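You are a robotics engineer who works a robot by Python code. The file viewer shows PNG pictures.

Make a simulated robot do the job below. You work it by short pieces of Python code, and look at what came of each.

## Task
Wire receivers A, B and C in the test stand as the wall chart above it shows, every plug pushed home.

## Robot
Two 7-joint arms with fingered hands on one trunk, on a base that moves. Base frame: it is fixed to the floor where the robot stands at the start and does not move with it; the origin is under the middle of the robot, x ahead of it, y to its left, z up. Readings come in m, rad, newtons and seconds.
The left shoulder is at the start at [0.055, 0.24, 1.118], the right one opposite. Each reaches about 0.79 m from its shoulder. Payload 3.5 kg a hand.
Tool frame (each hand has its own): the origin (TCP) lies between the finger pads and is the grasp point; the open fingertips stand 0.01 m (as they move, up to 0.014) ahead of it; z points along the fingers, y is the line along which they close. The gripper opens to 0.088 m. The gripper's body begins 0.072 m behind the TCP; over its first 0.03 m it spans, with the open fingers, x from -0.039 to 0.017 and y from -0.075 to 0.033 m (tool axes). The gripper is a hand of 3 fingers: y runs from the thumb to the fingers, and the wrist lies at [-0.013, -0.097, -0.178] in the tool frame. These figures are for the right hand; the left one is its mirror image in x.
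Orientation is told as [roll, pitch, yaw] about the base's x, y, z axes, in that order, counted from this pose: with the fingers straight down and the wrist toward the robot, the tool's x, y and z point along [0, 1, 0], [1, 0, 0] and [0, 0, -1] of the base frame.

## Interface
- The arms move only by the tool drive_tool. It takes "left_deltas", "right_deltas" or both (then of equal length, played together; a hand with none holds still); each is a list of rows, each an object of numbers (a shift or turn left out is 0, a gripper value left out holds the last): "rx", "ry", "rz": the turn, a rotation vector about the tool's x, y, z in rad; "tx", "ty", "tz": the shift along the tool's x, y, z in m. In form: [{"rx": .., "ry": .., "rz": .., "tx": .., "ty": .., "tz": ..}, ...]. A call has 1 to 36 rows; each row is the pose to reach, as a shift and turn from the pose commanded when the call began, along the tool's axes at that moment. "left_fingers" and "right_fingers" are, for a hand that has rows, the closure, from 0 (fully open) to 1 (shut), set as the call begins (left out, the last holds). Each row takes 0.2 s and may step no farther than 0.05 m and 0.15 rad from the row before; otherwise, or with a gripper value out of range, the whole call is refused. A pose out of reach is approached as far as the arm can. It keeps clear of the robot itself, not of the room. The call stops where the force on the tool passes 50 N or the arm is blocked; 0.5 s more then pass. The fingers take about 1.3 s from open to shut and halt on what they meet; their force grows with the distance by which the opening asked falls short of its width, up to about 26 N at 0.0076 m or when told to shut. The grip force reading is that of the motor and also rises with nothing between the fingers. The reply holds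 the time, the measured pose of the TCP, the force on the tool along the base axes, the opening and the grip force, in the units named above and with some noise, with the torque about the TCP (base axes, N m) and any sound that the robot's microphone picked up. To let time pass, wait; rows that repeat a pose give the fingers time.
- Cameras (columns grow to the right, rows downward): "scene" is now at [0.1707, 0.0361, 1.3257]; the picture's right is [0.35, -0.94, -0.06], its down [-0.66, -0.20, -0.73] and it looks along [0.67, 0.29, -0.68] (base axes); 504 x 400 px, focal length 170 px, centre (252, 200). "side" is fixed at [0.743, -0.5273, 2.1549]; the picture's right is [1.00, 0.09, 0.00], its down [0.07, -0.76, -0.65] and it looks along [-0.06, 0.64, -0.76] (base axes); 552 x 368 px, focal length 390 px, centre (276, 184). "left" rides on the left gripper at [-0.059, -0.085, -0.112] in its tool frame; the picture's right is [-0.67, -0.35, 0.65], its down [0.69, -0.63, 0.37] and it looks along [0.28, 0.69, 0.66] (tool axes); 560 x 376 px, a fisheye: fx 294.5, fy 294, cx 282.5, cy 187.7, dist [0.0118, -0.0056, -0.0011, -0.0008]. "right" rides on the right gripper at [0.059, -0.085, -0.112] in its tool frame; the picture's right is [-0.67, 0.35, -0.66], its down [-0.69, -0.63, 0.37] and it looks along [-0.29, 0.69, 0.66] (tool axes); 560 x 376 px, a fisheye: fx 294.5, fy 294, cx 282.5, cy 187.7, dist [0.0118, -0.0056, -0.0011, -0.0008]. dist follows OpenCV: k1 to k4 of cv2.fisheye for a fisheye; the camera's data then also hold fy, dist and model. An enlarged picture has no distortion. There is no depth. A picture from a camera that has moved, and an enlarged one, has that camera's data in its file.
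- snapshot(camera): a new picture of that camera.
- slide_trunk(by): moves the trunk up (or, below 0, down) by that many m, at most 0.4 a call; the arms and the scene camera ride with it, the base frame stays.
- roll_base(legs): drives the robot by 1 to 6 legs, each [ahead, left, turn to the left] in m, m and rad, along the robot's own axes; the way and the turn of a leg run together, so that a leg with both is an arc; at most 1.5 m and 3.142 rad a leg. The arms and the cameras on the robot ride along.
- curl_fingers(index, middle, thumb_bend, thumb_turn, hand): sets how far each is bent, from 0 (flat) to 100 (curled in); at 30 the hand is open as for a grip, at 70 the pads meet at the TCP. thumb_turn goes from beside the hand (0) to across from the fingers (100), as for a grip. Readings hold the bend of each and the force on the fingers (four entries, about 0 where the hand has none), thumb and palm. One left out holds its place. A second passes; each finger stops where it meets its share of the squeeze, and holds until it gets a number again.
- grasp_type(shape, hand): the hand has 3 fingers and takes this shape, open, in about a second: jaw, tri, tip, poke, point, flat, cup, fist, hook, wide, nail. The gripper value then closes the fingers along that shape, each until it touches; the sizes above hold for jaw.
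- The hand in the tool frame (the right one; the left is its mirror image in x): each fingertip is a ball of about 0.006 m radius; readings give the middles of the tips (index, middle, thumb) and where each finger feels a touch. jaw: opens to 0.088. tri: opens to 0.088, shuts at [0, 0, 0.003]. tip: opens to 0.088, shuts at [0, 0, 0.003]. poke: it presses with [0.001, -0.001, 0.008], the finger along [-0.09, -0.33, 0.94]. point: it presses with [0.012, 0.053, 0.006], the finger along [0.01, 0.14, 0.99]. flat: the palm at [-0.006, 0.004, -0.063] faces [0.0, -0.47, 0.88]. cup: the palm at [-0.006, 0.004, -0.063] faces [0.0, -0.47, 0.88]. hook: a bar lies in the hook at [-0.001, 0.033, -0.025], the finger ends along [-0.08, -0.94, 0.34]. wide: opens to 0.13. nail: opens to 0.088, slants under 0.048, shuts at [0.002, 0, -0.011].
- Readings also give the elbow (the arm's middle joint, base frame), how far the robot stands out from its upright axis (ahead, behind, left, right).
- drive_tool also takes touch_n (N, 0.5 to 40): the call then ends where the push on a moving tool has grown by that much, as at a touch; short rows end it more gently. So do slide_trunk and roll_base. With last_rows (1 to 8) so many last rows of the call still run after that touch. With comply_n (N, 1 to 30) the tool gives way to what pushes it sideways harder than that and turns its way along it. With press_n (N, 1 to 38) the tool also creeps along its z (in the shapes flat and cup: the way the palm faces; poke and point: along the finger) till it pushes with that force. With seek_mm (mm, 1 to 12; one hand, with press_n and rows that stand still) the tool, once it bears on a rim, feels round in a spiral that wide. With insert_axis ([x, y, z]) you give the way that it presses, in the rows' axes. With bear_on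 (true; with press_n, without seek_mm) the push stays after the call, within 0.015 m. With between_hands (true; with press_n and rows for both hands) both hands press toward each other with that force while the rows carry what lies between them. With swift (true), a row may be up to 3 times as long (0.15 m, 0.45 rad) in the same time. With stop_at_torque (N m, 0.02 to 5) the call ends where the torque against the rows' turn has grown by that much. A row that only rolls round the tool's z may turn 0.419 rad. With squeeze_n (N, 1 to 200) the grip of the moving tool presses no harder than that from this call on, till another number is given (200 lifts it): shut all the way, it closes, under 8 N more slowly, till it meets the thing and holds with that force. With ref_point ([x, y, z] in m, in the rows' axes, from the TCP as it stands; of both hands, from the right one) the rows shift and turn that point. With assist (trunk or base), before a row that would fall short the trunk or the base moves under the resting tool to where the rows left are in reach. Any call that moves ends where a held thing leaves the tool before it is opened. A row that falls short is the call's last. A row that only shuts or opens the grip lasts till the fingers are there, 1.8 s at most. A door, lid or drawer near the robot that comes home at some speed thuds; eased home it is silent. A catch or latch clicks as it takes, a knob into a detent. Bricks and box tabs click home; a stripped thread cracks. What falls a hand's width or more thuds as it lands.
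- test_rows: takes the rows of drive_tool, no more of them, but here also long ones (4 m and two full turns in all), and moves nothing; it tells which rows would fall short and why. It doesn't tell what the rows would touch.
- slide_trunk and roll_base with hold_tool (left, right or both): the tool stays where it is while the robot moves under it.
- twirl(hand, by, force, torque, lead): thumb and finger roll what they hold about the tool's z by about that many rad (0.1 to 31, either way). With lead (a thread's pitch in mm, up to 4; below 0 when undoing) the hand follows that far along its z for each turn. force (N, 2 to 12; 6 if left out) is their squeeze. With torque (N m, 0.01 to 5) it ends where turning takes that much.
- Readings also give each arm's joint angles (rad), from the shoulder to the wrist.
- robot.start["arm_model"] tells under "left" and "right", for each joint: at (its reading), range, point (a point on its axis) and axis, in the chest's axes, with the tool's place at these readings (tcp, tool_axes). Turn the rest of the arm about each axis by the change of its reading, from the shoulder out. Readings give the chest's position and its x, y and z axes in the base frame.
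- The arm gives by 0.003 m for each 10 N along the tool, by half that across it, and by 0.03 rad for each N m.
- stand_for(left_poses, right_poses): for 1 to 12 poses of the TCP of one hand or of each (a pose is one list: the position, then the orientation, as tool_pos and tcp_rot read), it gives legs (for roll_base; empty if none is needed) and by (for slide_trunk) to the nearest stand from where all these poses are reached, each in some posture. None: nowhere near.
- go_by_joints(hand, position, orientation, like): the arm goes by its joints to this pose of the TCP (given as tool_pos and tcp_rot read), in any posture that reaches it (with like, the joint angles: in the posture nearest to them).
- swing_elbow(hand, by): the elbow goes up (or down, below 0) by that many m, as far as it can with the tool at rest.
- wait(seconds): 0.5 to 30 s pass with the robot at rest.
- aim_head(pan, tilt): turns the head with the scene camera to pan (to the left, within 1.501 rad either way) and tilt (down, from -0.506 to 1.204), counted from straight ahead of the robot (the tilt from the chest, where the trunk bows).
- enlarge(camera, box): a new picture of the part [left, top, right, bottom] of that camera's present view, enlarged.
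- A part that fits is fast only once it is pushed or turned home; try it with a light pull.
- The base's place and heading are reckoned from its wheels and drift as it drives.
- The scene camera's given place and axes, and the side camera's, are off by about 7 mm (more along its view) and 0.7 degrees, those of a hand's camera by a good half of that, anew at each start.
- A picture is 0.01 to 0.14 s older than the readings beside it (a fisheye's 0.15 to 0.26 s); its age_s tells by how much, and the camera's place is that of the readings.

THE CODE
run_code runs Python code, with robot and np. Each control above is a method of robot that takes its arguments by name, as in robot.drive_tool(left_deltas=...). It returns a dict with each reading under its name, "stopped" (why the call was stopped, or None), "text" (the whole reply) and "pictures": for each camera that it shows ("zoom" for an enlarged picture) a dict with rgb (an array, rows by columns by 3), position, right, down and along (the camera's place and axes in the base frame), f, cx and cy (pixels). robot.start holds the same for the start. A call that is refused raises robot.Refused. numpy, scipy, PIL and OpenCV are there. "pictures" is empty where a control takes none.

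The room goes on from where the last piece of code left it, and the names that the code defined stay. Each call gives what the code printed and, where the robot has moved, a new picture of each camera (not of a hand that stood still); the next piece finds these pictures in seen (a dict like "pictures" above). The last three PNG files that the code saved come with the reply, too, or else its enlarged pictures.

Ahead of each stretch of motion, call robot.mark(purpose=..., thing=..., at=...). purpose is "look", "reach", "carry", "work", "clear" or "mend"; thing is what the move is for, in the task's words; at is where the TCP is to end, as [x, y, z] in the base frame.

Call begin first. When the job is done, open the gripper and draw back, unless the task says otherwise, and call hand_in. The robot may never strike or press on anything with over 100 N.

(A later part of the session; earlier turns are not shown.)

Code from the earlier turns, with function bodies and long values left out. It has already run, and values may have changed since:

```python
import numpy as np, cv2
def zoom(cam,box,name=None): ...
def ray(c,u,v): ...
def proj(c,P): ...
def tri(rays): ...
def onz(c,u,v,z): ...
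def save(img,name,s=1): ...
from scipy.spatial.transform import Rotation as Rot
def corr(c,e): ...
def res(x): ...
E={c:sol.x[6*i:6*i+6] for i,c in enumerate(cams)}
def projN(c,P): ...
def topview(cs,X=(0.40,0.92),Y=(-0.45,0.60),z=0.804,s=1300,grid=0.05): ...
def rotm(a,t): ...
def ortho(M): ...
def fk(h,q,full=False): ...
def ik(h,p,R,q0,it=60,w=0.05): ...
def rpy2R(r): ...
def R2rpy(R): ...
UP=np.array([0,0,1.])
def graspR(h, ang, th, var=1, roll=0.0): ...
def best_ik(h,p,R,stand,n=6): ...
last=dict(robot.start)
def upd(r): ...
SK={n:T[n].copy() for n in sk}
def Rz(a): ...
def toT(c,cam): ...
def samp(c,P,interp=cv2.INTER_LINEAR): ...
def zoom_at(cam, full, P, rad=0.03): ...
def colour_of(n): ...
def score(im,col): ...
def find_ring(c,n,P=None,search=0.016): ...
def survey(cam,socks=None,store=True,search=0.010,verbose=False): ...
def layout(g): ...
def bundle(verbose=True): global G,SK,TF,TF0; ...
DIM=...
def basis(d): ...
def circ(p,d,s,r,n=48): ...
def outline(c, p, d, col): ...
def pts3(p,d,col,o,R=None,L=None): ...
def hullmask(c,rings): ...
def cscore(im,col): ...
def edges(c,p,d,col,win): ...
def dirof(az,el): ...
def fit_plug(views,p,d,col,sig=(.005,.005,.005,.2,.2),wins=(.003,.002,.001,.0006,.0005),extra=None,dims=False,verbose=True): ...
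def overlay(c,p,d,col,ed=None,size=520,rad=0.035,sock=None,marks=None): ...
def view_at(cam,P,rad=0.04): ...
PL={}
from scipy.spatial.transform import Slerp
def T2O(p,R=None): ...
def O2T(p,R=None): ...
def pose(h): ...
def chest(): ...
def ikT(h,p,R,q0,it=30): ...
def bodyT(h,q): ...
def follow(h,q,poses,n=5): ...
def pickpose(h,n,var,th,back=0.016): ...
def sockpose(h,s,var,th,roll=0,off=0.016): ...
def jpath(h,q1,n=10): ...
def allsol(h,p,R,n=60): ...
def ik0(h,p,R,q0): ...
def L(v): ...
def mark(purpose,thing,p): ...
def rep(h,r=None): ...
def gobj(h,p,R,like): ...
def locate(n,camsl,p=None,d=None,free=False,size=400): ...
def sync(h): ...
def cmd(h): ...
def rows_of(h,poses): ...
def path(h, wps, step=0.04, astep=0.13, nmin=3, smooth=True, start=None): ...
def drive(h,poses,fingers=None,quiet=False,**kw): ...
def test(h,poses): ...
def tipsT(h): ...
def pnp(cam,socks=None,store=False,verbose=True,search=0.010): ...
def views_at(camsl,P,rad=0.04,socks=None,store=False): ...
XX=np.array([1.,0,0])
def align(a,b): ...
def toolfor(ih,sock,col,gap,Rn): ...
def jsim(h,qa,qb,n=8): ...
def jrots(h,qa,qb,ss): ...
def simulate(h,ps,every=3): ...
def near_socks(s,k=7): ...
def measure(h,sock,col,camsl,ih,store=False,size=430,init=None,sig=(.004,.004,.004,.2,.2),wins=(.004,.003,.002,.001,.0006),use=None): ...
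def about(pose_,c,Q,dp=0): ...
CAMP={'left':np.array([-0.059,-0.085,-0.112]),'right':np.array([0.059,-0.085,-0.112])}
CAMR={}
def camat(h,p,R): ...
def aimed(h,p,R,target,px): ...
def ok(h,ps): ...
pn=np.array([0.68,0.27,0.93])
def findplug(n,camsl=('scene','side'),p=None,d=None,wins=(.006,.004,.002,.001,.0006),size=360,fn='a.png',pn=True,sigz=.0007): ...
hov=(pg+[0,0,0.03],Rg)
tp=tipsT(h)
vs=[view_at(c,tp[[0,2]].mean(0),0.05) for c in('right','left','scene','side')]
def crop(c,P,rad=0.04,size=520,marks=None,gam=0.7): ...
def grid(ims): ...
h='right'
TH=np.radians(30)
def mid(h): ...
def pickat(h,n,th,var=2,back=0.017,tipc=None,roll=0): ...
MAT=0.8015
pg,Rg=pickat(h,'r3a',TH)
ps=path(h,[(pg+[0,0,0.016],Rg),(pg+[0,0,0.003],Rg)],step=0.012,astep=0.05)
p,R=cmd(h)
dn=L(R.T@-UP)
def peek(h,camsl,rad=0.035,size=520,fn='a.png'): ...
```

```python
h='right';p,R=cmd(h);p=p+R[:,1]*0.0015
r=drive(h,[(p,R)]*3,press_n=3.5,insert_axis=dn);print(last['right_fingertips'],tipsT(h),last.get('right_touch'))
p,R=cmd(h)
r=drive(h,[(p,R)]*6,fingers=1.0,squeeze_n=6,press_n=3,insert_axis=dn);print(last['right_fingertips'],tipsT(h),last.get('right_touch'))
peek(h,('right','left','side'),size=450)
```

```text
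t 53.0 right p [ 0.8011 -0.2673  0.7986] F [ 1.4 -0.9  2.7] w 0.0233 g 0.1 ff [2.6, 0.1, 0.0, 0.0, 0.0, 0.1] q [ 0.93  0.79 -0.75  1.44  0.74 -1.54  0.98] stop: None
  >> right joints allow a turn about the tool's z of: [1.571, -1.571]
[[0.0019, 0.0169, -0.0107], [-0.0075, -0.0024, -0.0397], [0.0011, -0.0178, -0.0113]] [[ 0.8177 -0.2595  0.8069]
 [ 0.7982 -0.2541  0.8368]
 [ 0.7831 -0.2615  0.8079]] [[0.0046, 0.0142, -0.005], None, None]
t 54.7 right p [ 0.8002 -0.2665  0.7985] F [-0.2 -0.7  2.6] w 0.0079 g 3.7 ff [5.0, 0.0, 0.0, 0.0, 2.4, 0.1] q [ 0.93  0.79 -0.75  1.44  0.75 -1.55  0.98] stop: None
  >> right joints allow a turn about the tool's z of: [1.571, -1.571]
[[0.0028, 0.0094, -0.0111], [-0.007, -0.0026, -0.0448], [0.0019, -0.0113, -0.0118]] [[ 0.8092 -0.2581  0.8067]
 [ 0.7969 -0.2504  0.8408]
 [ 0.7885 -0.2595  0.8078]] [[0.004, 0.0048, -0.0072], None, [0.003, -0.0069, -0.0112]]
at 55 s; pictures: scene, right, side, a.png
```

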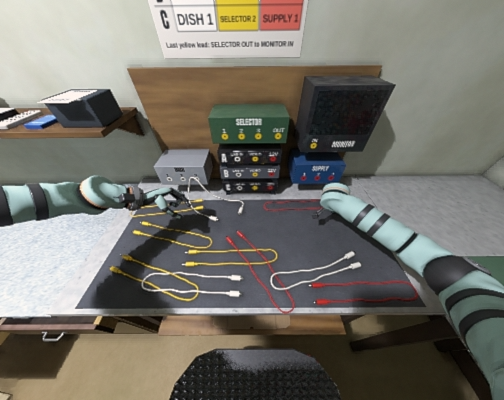

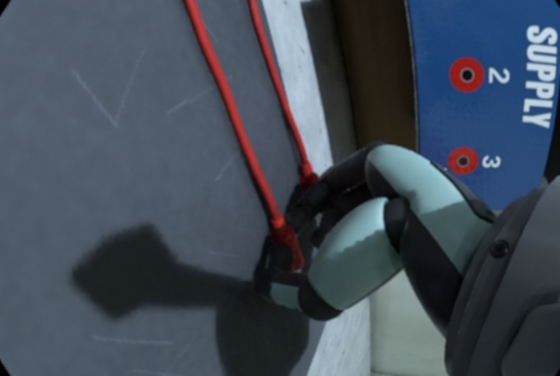

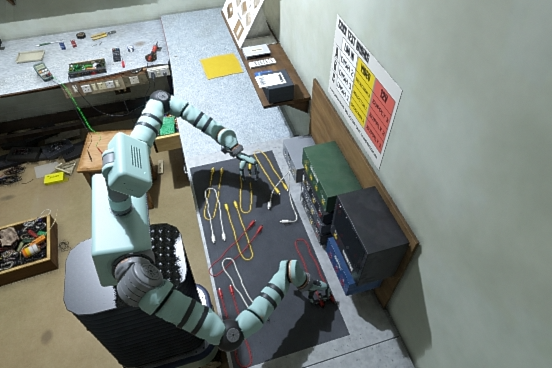

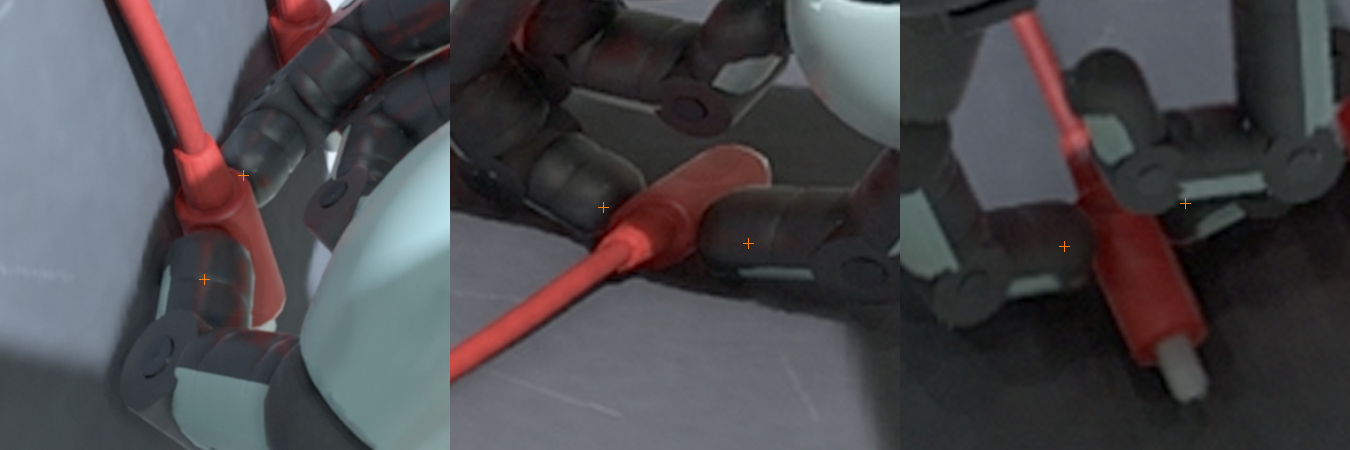

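```python
h='right';pt,Rt=pose(h);p0,d0=PL['r3a']
p1,d1,vs=measure(h,'CP','r',['right','left','side'],None,init=(p0+[-0.002,0,0],d0),size=400,wins=(.003,.002,.001,.0006))
IH=(Rt.T@(p1-pt),Rt.T@d1)
pre=toolfor(IH,'CP','r',0.010,graspR(h,0,TH,2));p,R=cmd(h)
sl=Slerp([0,1],Rot.from_matrix([R,pre[1]]))
ps=[(p+[0,0,0.004],R),(p+[0,0,0.012],R)]
ps+=path(h,[(p+[-0.005,0,0.035],R),(np.array([0.70,-0.16,0.85]),sl(0.55).as_matrix()),(np.array([0.74,-0.03,0.848]),sl(0.97).as_matrix()),pre],start=ps[-1],astep=0.12,step=0.03)
ps+=[pre];print(len(ps),pre[0]);assert ok(h,ps);simulate(h,ps,6)
```

```text
right pnp ['P2', 'P3'] [ 0.6  1.8  0.1 -0.2  0.   0.3] res mm 0.01
left pnp ['CP', 'CV', 'CL', 'BP', 'BV', 'BL', 'AP', 'AV', 'AL', 'P1', 'P2', 'P3'] [ 1.6  0.3 -1.1 -0.9  0.5  0.8] res mm 0.05
side pnp ['S2', 'S3', 'SO', 'MI'] [-0.1  0.2 -1.8  0.7 -0.2  0.2] res mm 0.03
fit p [ 0.7987 -0.2785  0.8082] az -87.5 el 0.7 n [36, 45, 45] sd mm [0.12 0.17 0.13] deg [0.5 0.6] 
tip-socket mm [ -72.9 -272.1  -43.4] shoulder [ -73.3 -262.1  -43.5] in hand [-0.0151 -0.002  -0.0025] [-0.8725 -0.003   0.4887]
21 [ 0.84   -0.0144  0.8421]
    [ 0.8   -0.267  0.802] [ 0.94  0.78 -0.75  1.43  0.75 -1.55  0.98] 0.0 [ 0.46 -0.35  0.97]
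    [ 0.747 -0.213  0.842] [ 0.85  0.96 -0.73  1.85  0.88 -1.47  0.75] 0.0 [ 0.42 -0.39  0.99]
    [ 0.718 -0.101  0.849] [ 0.93  0.98 -0.85  1.93  1.1  -1.06  0.06] 0.0 [ 0.44 -0.39  1.01]
    [ 0.827 -0.016  0.843] [ 1.23  0.62 -0.94  1.17  1.7  -0.94 -0.91] 0.0 [ 0.52 -0.28  1.02]
    [ 0.84  -0.014  0.842] [ 1.26  0.57 -0.92  1.07  1.75 -0.96 -0.98] 0.0 [ 0.52 -0.26  1.02]
min margin 0.48
at 55 s; pictures: scene, side, a.png
```

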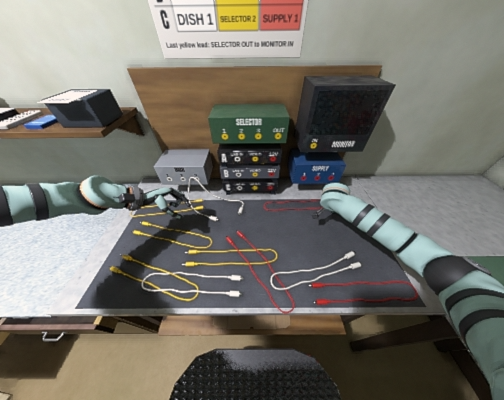

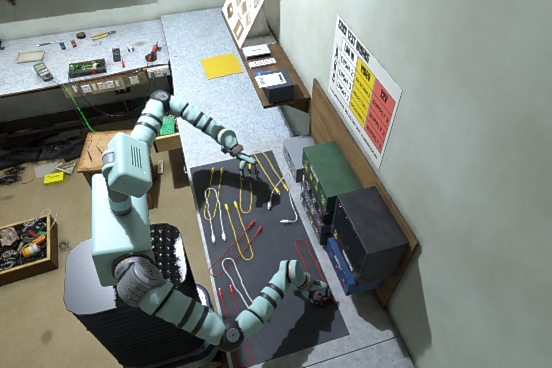

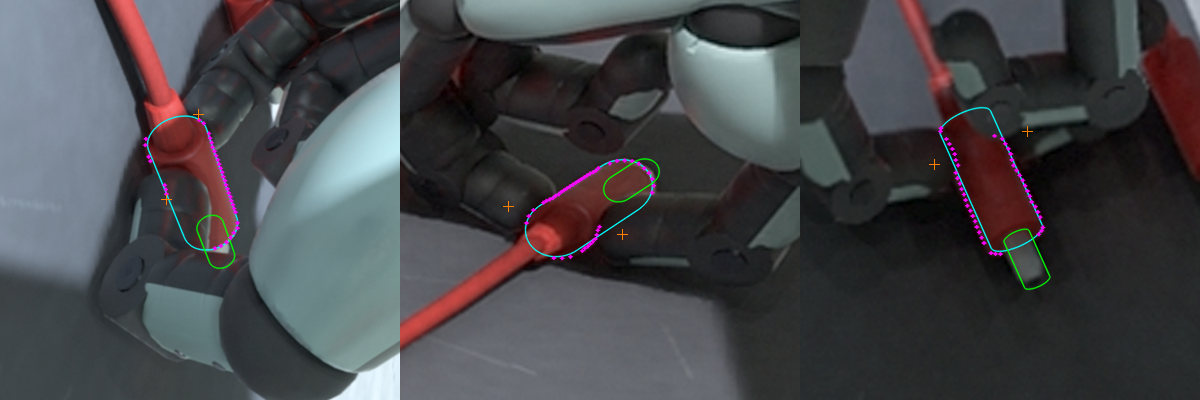

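```python
h='right';mark('carry','red lead plug to receiver C 12V',pre[0])
r=drive(h,ps);print(last['right_fingertips'],last.get('right_touch'))
p1,d1,vs=measure(h,'CP','r',['right','left','scene','side'],IH,store=True,size=520)
```

```text
t 60.1 right p [ 0.8426 -0.0141  0.8406] F [ 1.3 -0.6  0.2] w 0.0065 g 3.2 ff [2.6, 0.1, 0.0, 0.0, 2.8, 0.0] q [ 1.25  0.58 -0.91  1.09  1.74 -0.96 -0.98] stop: None
  >> right joints allow a turn about the tool's z of: [2.443, -0.698]
[[0.0029, 0.008, -0.0098], [-0.0065, -0.0031, -0.0455], [0.0018, -0.0119, -0.0108]] [[0.0029, 0.004, -0.0087], None, [0.0036, -0.0073, -0.0096]]
right pnp ['AL', 'D1', 'D3'] [ 1.6 -0.6 -1.3 -1.8  0.3 -0.5] res mm 0.02
left pnp ['CP', 'CV', 'CL', 'BP', 'BV', 'BL', 'AP', 'AV', 'AL'] [ 1.4  0.6 -1.3 -0.3  0.4  0.4] res mm 0.05
scene pnp ['CV', 'CL', 'BP', 'BV', 'BL', 'AP', 'AV', 'AL', 'D1', 'S1', 'D2', 'S2', 'S3', 'SO', 'MI'] [ 0.   0.1 -0.1  0.  -0.1  0.1] res mm 0.03
side pnp ['S3', 'SO'] [-0.1 -0.1 -0.1  0.5 -0.1  0.1] res mm 0.02
fit p [ 0.8528 -0.0149  0.8515] az 2.3 el 6.5 n [34, 11, 23, 2] sd mm [0.21 0.27 0.2 ] deg [0.8 0.6] 
tip-socket mm [-9.3  1.9  1.1] shoulder [-19.2   1.5  -0.1] in hand [-0.0142 -0.0008 -0.0045] [-0.9205  0.037   0.389 ]
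at 60 s; pictures: scene, right, side, a.png
```

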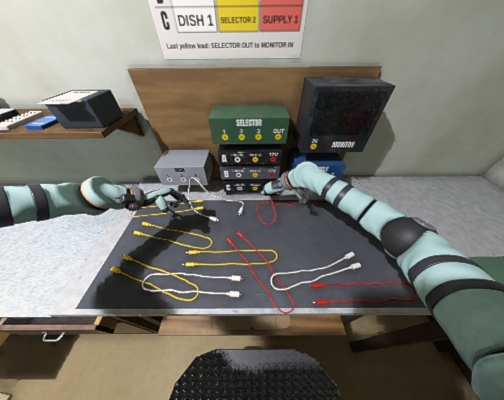

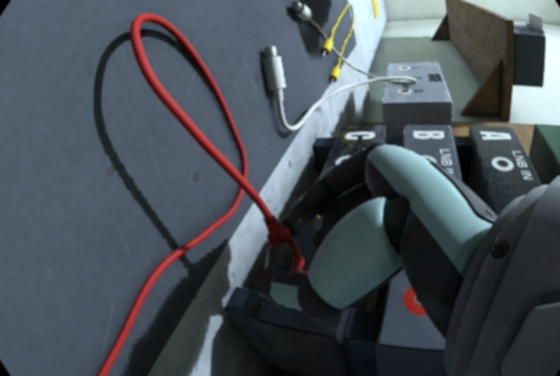

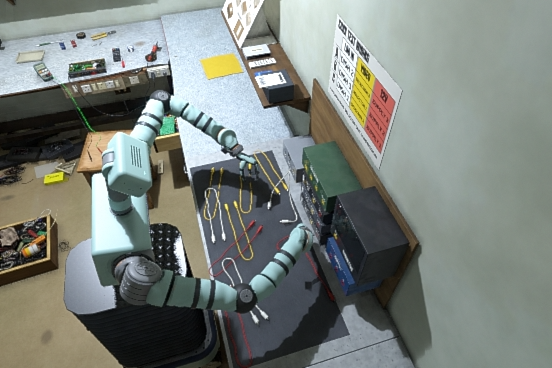

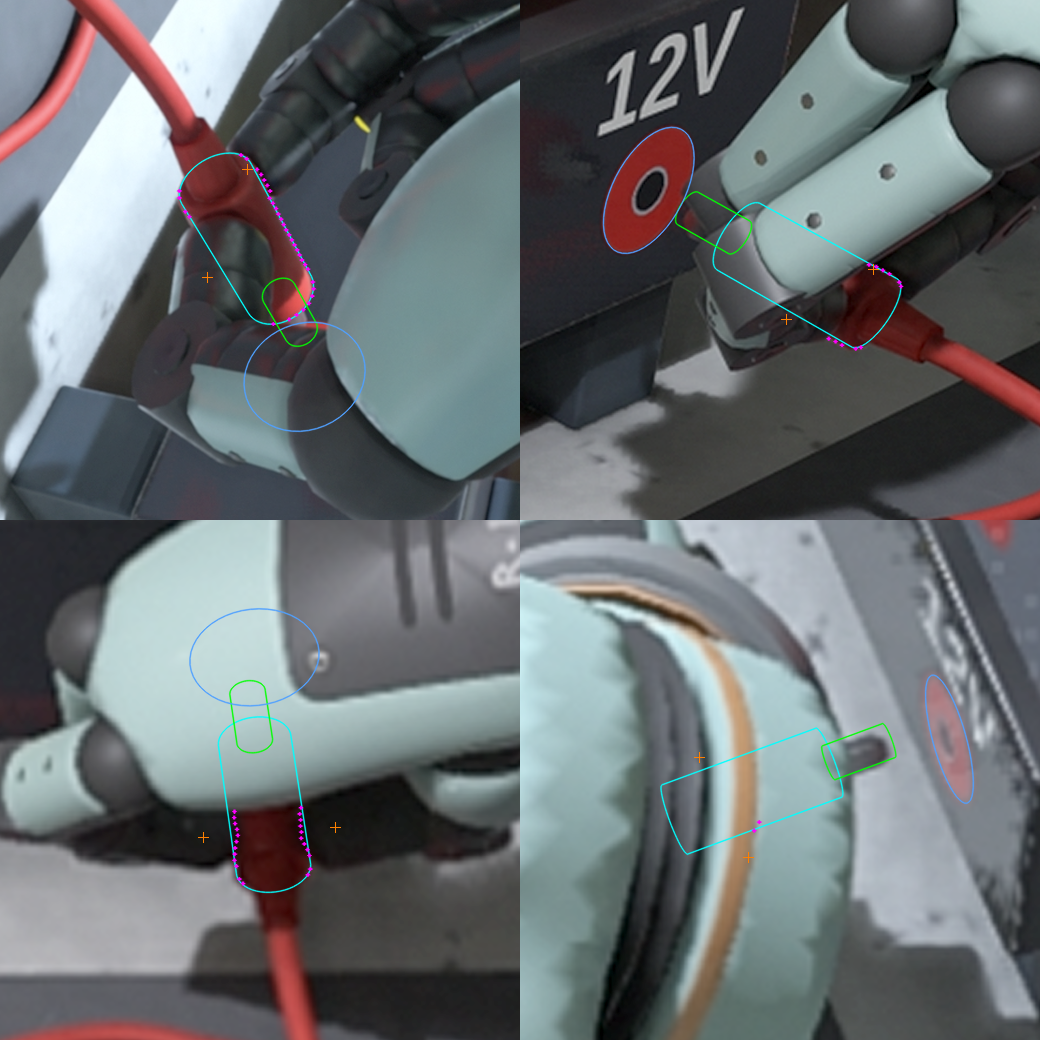

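```python
h='right';P=cmd(h);tip=p1+d1*0.010
Q=align(d1,dirof(0,np.radians(2)));tg=about(P,tip,Q,SK['CP']+[-0.004,0,0]-tip)
ps=path(h,[tg],nmin=3)+[(tg[0]+XX*s,tg[1]) for s in np.arange(0.002,0.0161,0.0015)]
mark('work','red lead plug into receiver C 12V',tg[0]+XX*0.014)
r=drive(h,ps,touch_n=2.5);print(last['right_fingertips'],last.get('right_touch'),tg[0])
adv=(pose(h)[0]-tg[0])[0]
p1,d1,vs=measure(h,'CP','r',['right','left','scene','side'],IH,init=(SK['CP']+XX*(adv-0.014),XX),size=520,wins=(.003,.002,.001,.0006))
```

```text
t 63.0 right p [ 0.8585 -0.0158  0.8419] F [ 0.9 -0.4  0.2] w 0.002 g 3.6 ff [0.0, 0.1, 0.1, 0.0, 0.0, 0.1] q [ 1.32  0.5  -0.89  0.88  1.83 -1.05 -1.01] stop: stopped in row 13 (right hand): the held thing left the tool; the commanded pose is now the measured one
  >> right joints allow a turn about the tool's z of: [2.967, -0.349] | stopped in row 13 (right hand): the held thing left the tool; the commanded pose is now the measured one
[[0.004, 0.004, -0.0122], [-0.0065, -0.0031, -0.0455], [0.0034, -0.008, -0.0127]] [[0.0029, 0.004, -0.0087], None, [0.0036, -0.0073, -0.0096]] [ 0.8446 -0.0153  0.8429]
right pnp ['CL', 'BL', 'AL', 'D1', 'D3'] [ 0.1 -1.4  0.1  0.1  0.2  0.5] res mm 0.04
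left pnp ['CV', 'CL', 'BP', 'BV', 'BL', 'AP', 'AV', 'AL'] [ 0.6 -0.6 -1.9 -0.1  1.   0.1] res mm 0.05
scene pnp ['CV', 'CL', 'BP', 'BV', 'BL', 'AP', 'AV', 'AL', 'D1', 'S1', 'D2', 'S2', 'S3', 'SO', 'MI'] [ 0.1 -0.  -0.  -0.  -0.1  0.2] res mm 0.04
side pnp ['AV', 'S1', 'S2', 'S3', 'SO', 'MI'] [-0.4  0.5 -1.2  1.  -0.   0.1] res mm 0.04
fit p [ 0.8735 -0.0125  0.8532] az 0.9 el -8.3 n [13, 0, 4, 10] sd mm [0.23 0.37 0.3 ] deg [2.6 5. ] 
tip-socket mm [11.4  4.   0.2] shoulder [1.5 3.8 1.6] in hand [-0.0183  0.0038 -0.004 ] [-0.8345  0.0485  0.5488]
at 63 s; pictures: scene, right, side, a.png
```

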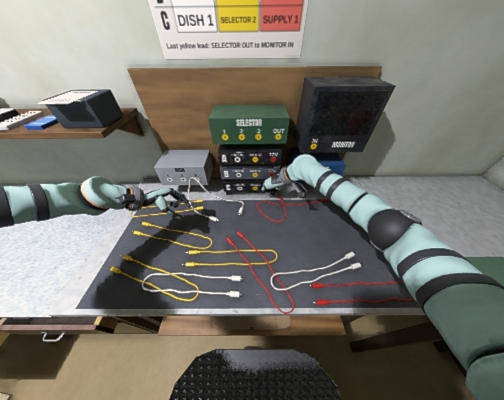

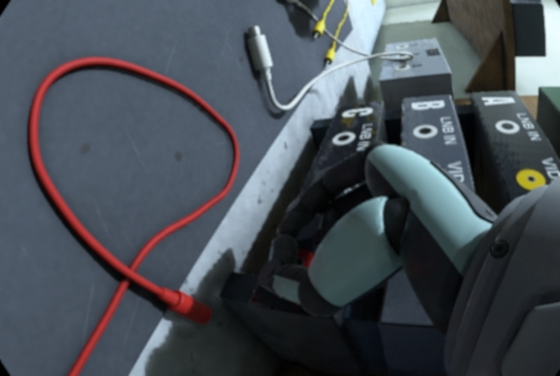

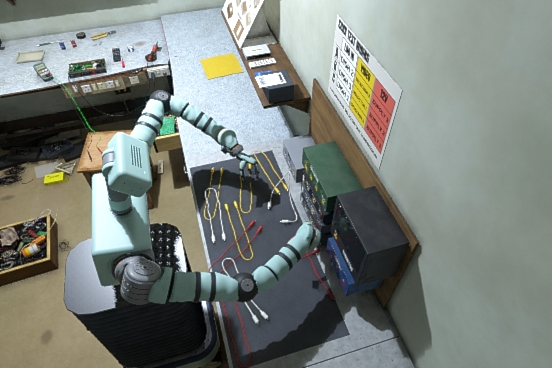

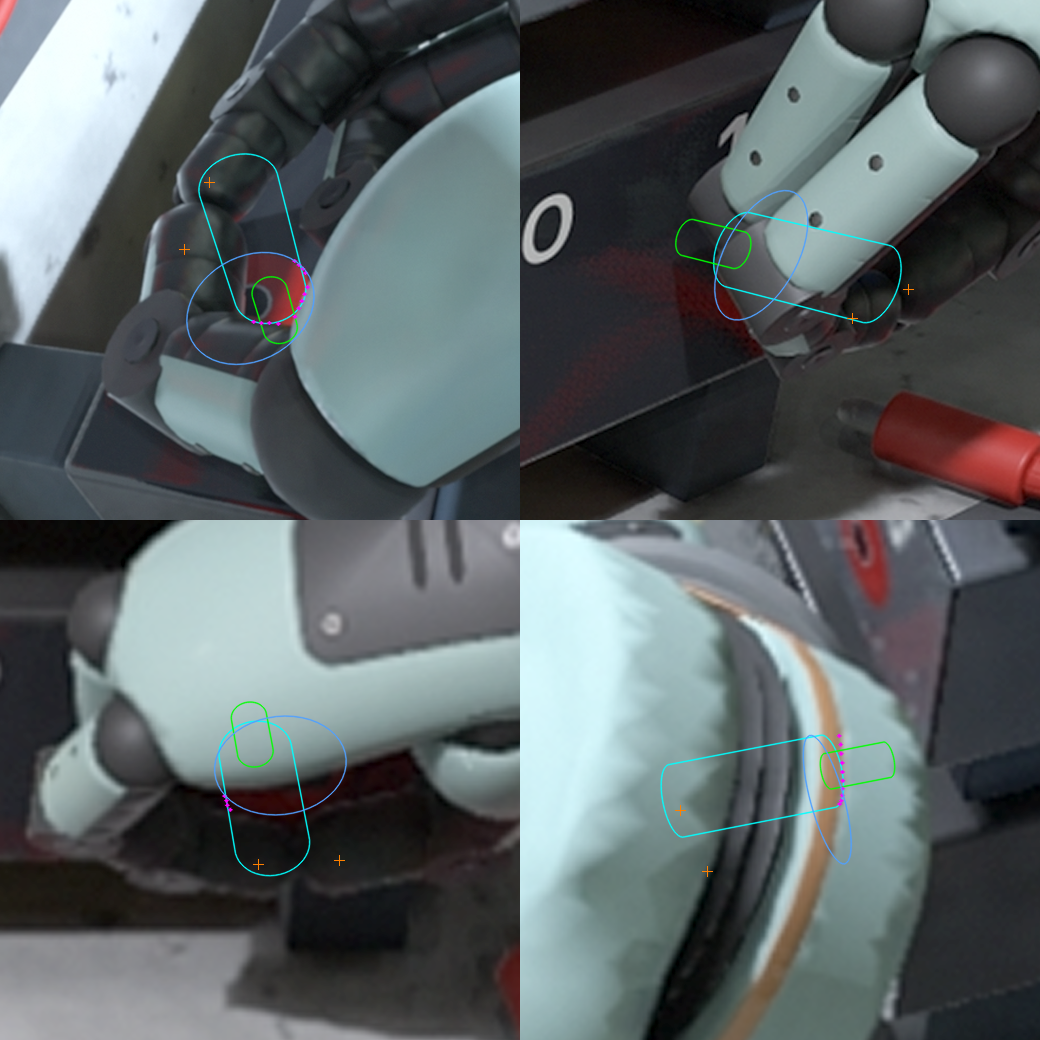

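```python
fl=toT(robot.snapshot(camera='right')['pictures']['right'],'right');fl=corr(fl,pnp('right'))
a=onz(fl,178,300,0.807);b=onz(fl,208,316,0.807);print(a,b)
d=(b-a)/np.linalg.norm(b-a)
im=findplug('r3a',('right','left'),p=b,d=d,size=480,sigz=0.002)
fl2=toT(robot.snapshot(camera='scene')['pictures']['scene'],'scene')
zs=toT(zoom('scene',[165,160,345,235]),'scene');save(zs['rgb'],'b.png',2)
```

```text
right pnp ['CL', 'BL', 'AL', 'D1', 'D3'] [ 0.1 -1.4  0.1  0.1  0.2  0.5] res mm 0.04
[ 0.8501 -0.0631  0.807 ] [ 0.8765 -0.058   0.807 ]
fit p [ 0.8728 -0.0599  0.8076] az 11.7 el 0.1 n [53, 56] sd mm [0.11 0.12 0.12] deg [0.4 0.4]
at 63 s; pictures: a.png, b.png
```

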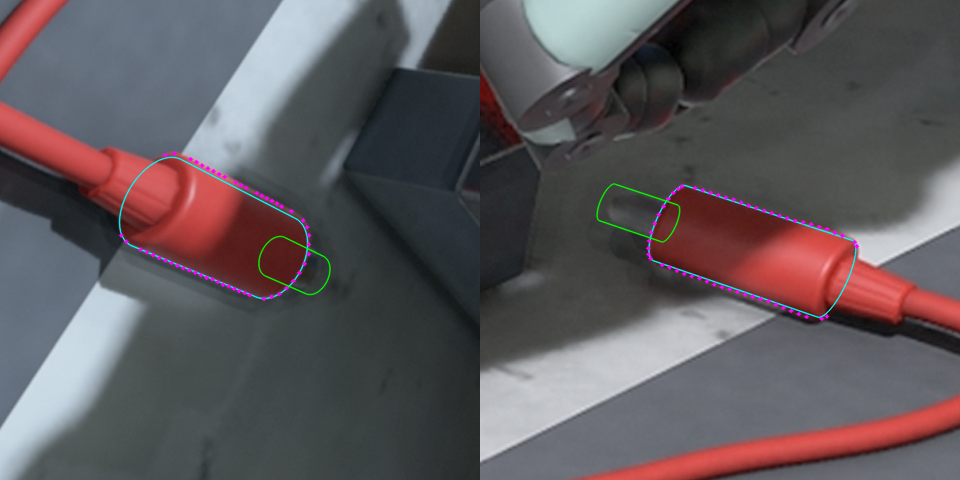

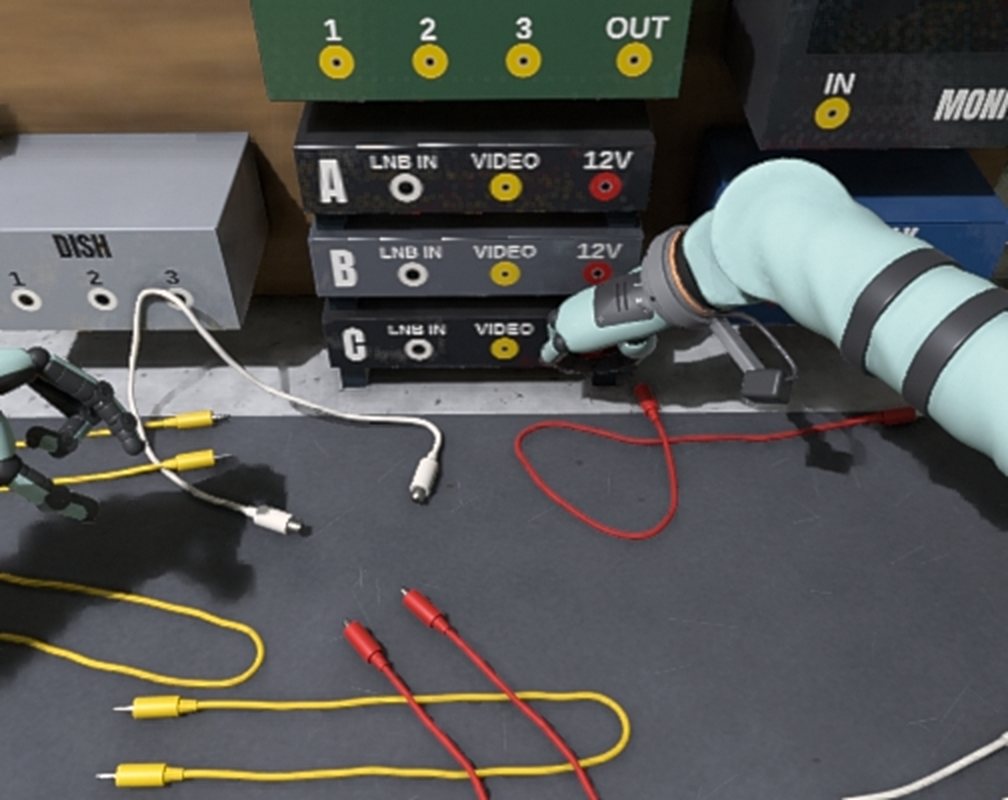

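```python
h='right';p,R=cmd(h);TH=np.radians(20)
pp,dd=PL['r3a'];Rg=graspR(h,np.radians(8),TH,2);c=pp-0.0175*dd;c[2]=MAT+0.0085;pg=c-Rg@[0,0,0.003]
mark('mend','red lead plug',pg)
w1=(np.array([0.825,-0.05,0.85]),Rg)
ps=path(h,[(p+[-0.015,-0.004,0.002],R),w1]);assert ok(h,ps)
r=drive(h,ps,fingers=0.7,squeeze_n=200)
r=upd(robot.grasp_type(shape='jaw',hand=h))
hov=(pg+[-0.004,0,0.016],Rg)
ps=path(h,[(pg+[-0.02,0,0.028],Rg),hov],nmin=8)+[hov]*2;assert ok(h,ps)
r=drive(h,ps,fingers=0.75);print(last['right_fingertips'],tipsT(h))
im=findplug('r3a',('right','left'),size=400,fn='b.png')
peek(h,('right','left','side'),size=450,rad=0.045)
```

```text
t 64.6 right p [ 0.8241 -0.0505  0.8508] F [0.  0.1 0.5] w 0.0265 g 0.1 ff [0.0, 0.1, 0.1, 0.0, 0.0, 0.1] q [ 1.27  0.6  -0.83  0.96  2.04 -1.3  -1.1 ] stop: None
  >> right joints allow a turn about the tool's z of: [3.491, -0.524]
t 68.4 right p [ 0.8506 -0.0636  0.8287] F [-0.7 -0.4 -0.2] w 0.0218 g 0.0 ff [0.1, 0.0, 0.1, 0.0, 0.0, 0.0] q [ 1.33  0.48 -0.78  0.62  2.09 -1.35 -1.31] stop: None
  >> right joints allow a turn about the tool's z of: [0.698, 0.0]
[[0.0051, 0.0171, 0.0033], [-0.0087, 0.0165, 0.0028], [-0.0007, -0.0175, 0.0015]] [[ 0.8446 -0.0471  0.824 ]
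 [ 0.8573 -0.046   0.8292]
 [ 0.8541 -0.0808  0.8274]]
fit p [ 0.8726 -0.0599  0.8074] az 11.5 el 0.2 n [35, 46] sd mm [0.13 0.2  0.12] deg [0.7 0.4]
at 68 s; pictures: scene, right, side, b.png, a.png
```

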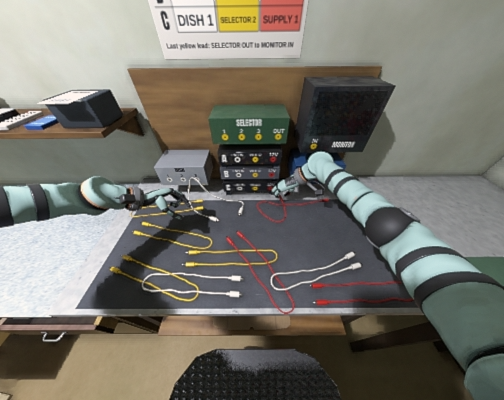

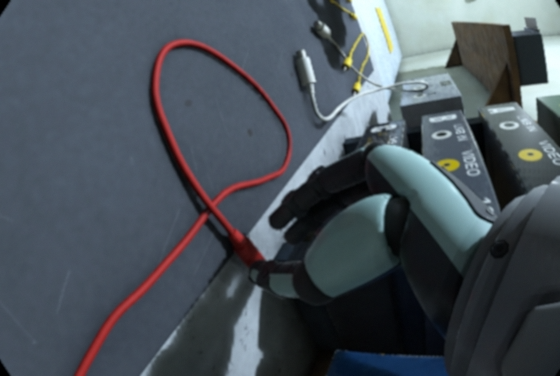

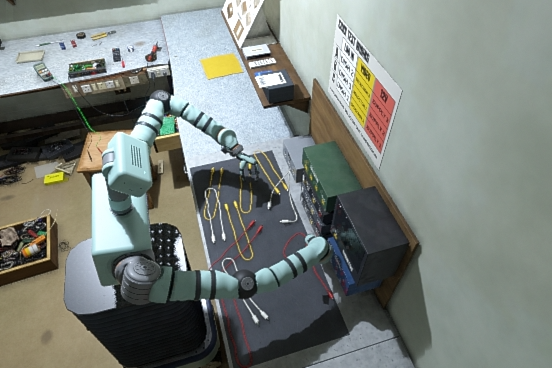

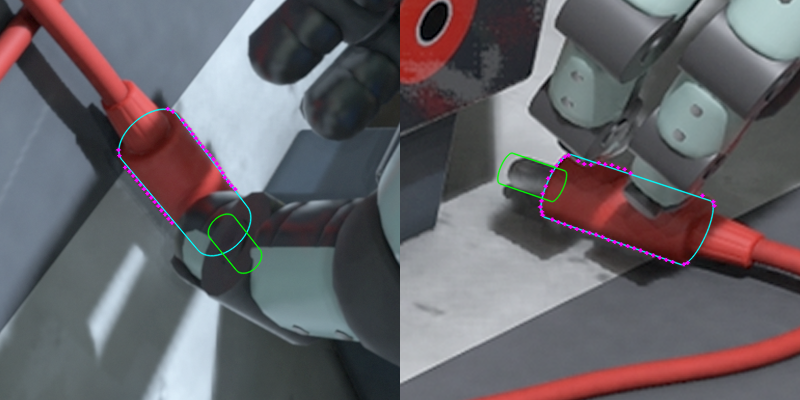

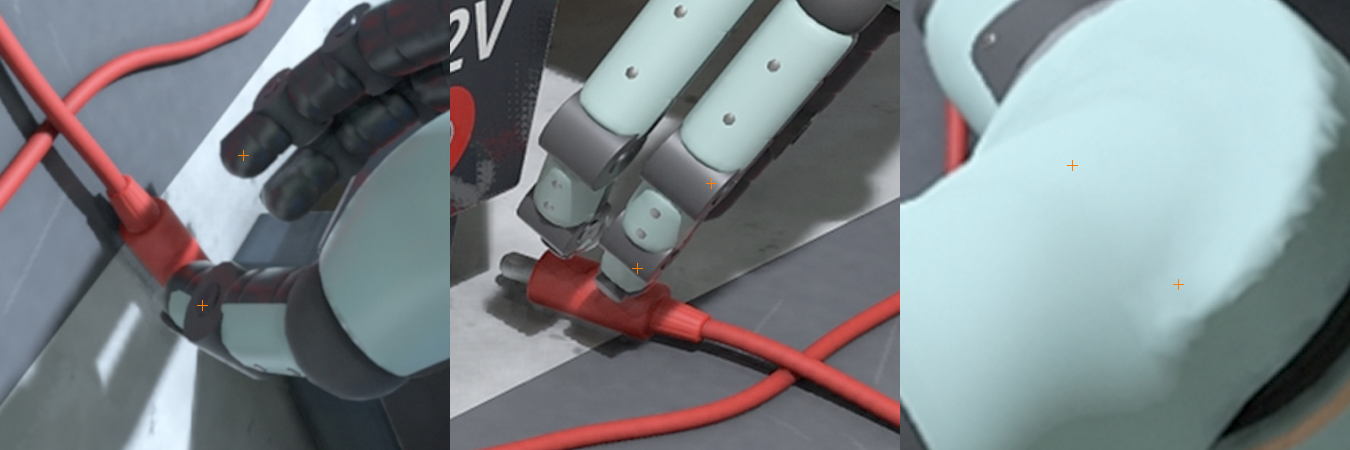

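```python
h='right';pp,dd=PL['r3a'];Rg=graspR(h,np.radians(9),TH,2,0.10);c=pp-0.0165*dd;c[2]=MAT+0.0075;pg=c-Rg@[0,0,0.002]
ps=path(h,[(pg+[0,0,0.012],Rg),(pg+[0,0,0.002],Rg)],step=0.010,astep=0.05);assert ok(h,ps)
r=drive(h,ps,touch_n=4)
p,R=cmd(h);dn=L(R.T@-UP)
r=drive(h,[(p,R)]*5,press_n=5,insert_axis=dn);print(last['right_fingertips'],tipsT(h),last.get('right_touch'))
peek(h,('right','left'),size=450,fn='b.png')
```

```text
TEST: right hand would fall short: row 4, 5 (row 4: the arm is stretched; short by 0.005 m and 0.0 rad; the last pose is in reach with the trunk moved by -0.1 m; with assist the robot looks for a place from which the rows are in reach)
Traceback (most recent call last):
  File "code55", line 3, in <module>
    ps=path(h,[(pg+[0,0,0.012],Rg),(pg+[0,0,0.002],Rg)],step=0.010,astep=0.05);assert ok(h,ps)
                                                                                      ~~^^^^^^
AssertionError
at 68 s; pictures: scene, side
```

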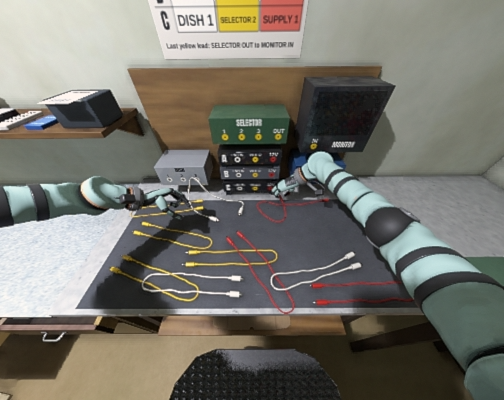

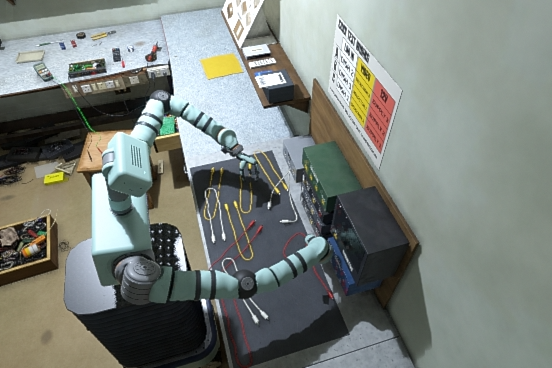

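```python
r=upd(robot.slide_trunk(by=-0.06,hold_tool='both'));rep('right');rep('left');print(chest(),last['trunk travel left (down, up)'],last['stands out'],r['stopped'],cmd('right')[0],cmd('left')[0])
sync('right');sync('left')
h='right';ps=path(h,[(pg+[0,0,0.012],Rg),(pg+[0,0,0.002],Rg)],step=0.010,astep=0.05);print(ok(h,ps))
```

```text
t 70.0 right p [ 0.8489 -0.0632  0.8296] F [ 0.6 -0.5 -0.2] w 0.0218 g 0.0 ff [0.0, 0.0, 0.0, 0.0, 0.0, 0.0] q [ 1.4   0.7  -0.82  1.04  2.1  -1.37 -1.01] stop: None
t 70.0 left p [0.6799 0.2712 0.9304] F [ 0.  -0.2  0. ] w 0.0344 g 0.0 ff [0.0, 0.0, 0.1, 0.1, 0.0, 0.0] q [ 2.07  1.69 -2.02  2.02 -0.69  0.45  3.03] stop: None
(array([0.217 , 0.0557, 1.0563]), array([[ 0.9652,  0.005 ,  0.2613],
       [-0.005 ,  1.    , -0.0005],
       [-0.2613, -0.0008,  0.9653]])) [-0.138, 0.317] [0.705, 0.256, 0.579, 0.414] None [ 0.8506 -0.0636  0.8288] [0.68 0.27 0.93]
True
at 70 s; pictures: scene, side
```

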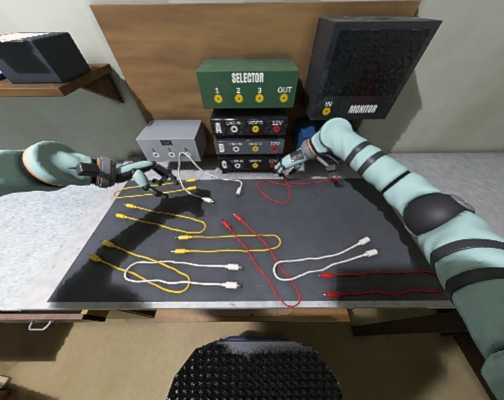

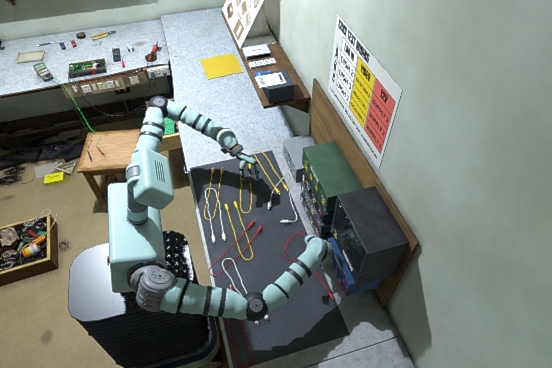

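```python
h='right';r=drive(h,ps,touch_n=4)
p,R=cmd(h);dn=L(R.T@-UP)
r=drive(h,[(p,R)]*5,press_n=5,insert_axis=dn);print(last['right_fingertips'],tipsT(h),last.get('right_touch'))
peek(h,('right','left','scene'),size=450,fn='b.png')
```

```text
t 72.1 right p [ 0.8555 -0.0648  0.8127] F [-0.6 -1.1 -0.3] w 0.0219 g 0.1 ff [0.1, 0.0, 0.0, 0.0, 1.0, 0.0] q [ 1.37  0.64 -0.75  0.89  2.18 -1.4  -1.15] stop: None
  >> right joints allow a turn about the tool's z of: [3.665, -0.349]
t 73.6 right p [ 0.8558 -0.0649  0.8127] F [-0.7 -0.2  3.6] w 0.0216 g 0.0 ff [0.0, 0.1, 0.1, 0.0, 4.2, 0.0] q [ 1.37  0.64 -0.75  0.88  2.18 -1.4  -1.15] stop: None
  >> right joints allow a turn about the tool's z of: [3.665, -0.349]
[[0.0051, 0.0171, 0.0033], [-0.0087, 0.0165, 0.0028], [-0.0007, -0.0175, 0.0015]] [[ 0.8494 -0.0482  0.8096]
 [ 0.8623 -0.0473  0.8146]
 [ 0.8596 -0.0818  0.8098]] [None, None, [0.0026, -0.0204, 0.0101]]
at 74 s; pictures: scene, right, side, b.png
```

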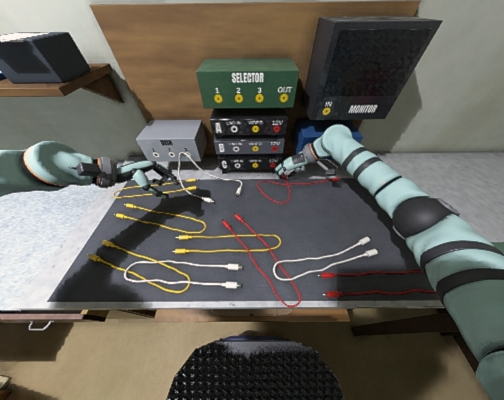

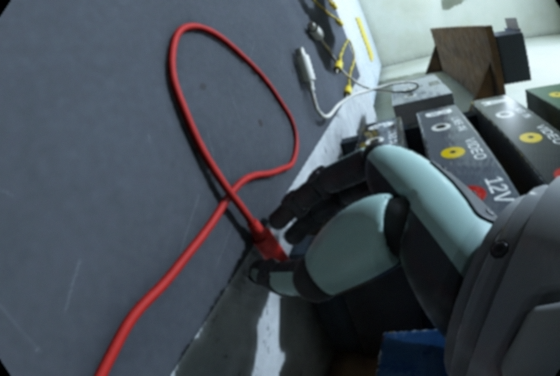

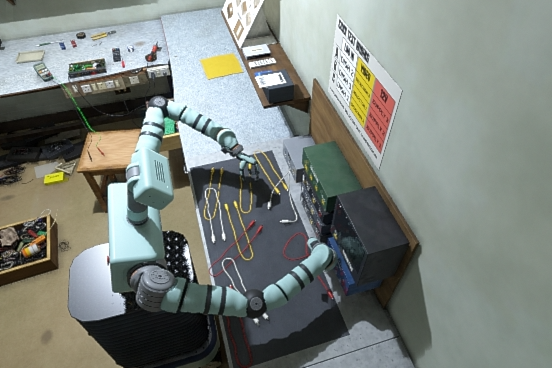

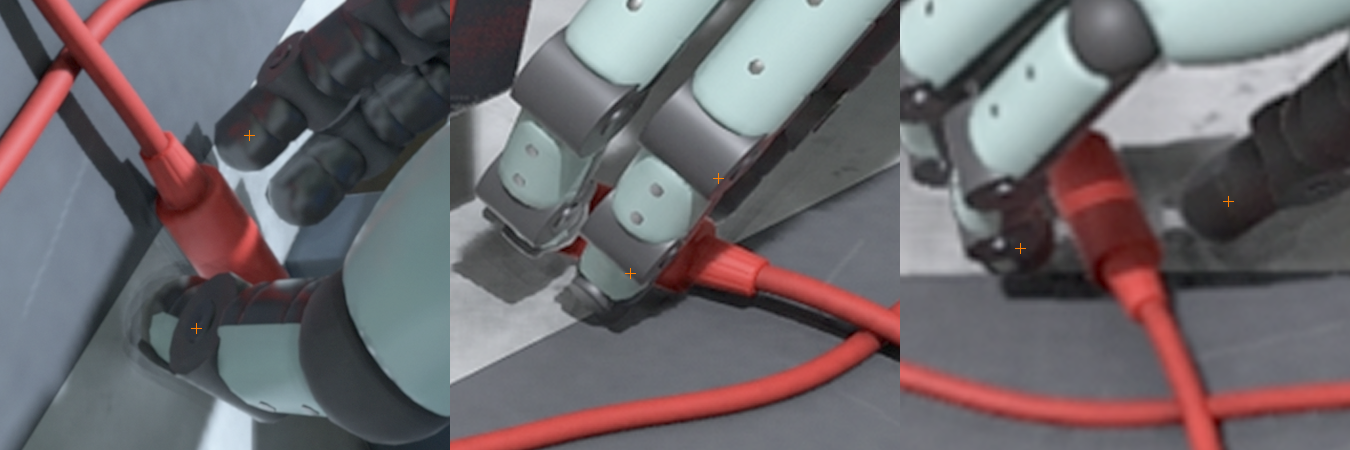

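```python
NAILC=np.array([0.0015,-0.0005,-0.011])
def tipc(h): return NAILC*[1 if h=='right' else -1,1,1]
h='right';TH=np.radians(33);pp,dd=PL['r3a']
Rg=graspR(h,np.arctan2(dd[1],dd[0]),TH,2);c=pp-0.015*dd;c[2]=MAT+0.006;pg=c-Rg@tipc(h)
w1=(pg+[-0.018,0,0.035],Rg);p,R=cmd(h)
ps=path(h,[(p+[-0.004,0,0.012],R),w1]);assert ok(h,ps)
r=drive(h,ps)
r=upd(robot.grasp_type(shape='nail',hand=h))
hov=(pg+[-0.002,0,0.018],Rg)
ps=path(h,[hov],nmin=7)+[hov];assert ok(h,ps)
r=drive(h,ps,fingers=0.75);print(last['right_fingertips'],tipsT(h))
im=findplug('r3a',('right','left','scene'),size=400,fn='b.png')
def truepose(h,e=None):
    # tool pose from the hand camera's pose fixed on the sockets
    c=toT(robot.snapshot(camera=h)['pictures'][h],h);c=corr(c,pnp(h) if e is None else e);M=np.array([c['right'],c['down'],c['along']]).T
    R=M@(CAMR[h]@Rot.from_rotvec(E[h][3:]).as_matrix()).T
    return c['position']-R@(CAMP[h]+CAMR[h]@E[h][:3]),R
tpz=truepose(h);print(tpz[0],cmd(h)[0],pose(h)[0],Rot.from_matrix(tpz[1]@cmd(h)[1].T).as_rotvec())
```

```text
t 75.0 right p [ 0.8475 -0.0608  0.8312] F [-1.2  0.5  0.3] w 0.0226 g 0.1 ff [0.0, 0.0, 0.1, 0.1, 0.0, 0.0] q [ 1.27  0.76 -0.74  1.25  1.95 -1.19 -1.15] stop: None
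  >> right joints allow a turn about the tool's z of: [2.793, -3.316]
t 78.0 right p [ 0.8654 -0.0595  0.815 ] F [-0.5  0.1  0.1] w 0.0229 g 0.0 ff [0.1, 0.0, 0.1, 0.0, 0.0, 0.1] q [ 1.28  0.69 -0.73  1.12  1.95 -1.19 -1.25] stop: None
  >> right joints allow a turn about the tool's z of: [2.618, -3.316]
[[0.0018, 0.0173, -0.0106], [-0.007, -0.0028, -0.0393], [0.0019, -0.0167, -0.012]] [[ 0.8547 -0.044   0.8229]
 [ 0.8506 -0.0654  0.8517]
 [ 0.8607 -0.0775  0.824 ]]
fit p [ 0.8727 -0.0602  0.8073] az 10.6 el -0.2 n [47, 34, 48] sd mm [0.15 0.12 0.11] deg [0.5 0.4] 
right pnp ['BL', 'AL'] [ 1.1  0.1 -0.4  0.2  0.4  0.6] res mm 0.03
[ 0.8646 -0.0597  0.8154] [ 0.8629 -0.0609  0.8171] [ 0.8654 -0.0595  0.815 ] [-0.0005 -0.0049  0.0032]
at 78 s; pictures: scene, right, side, b.png
```

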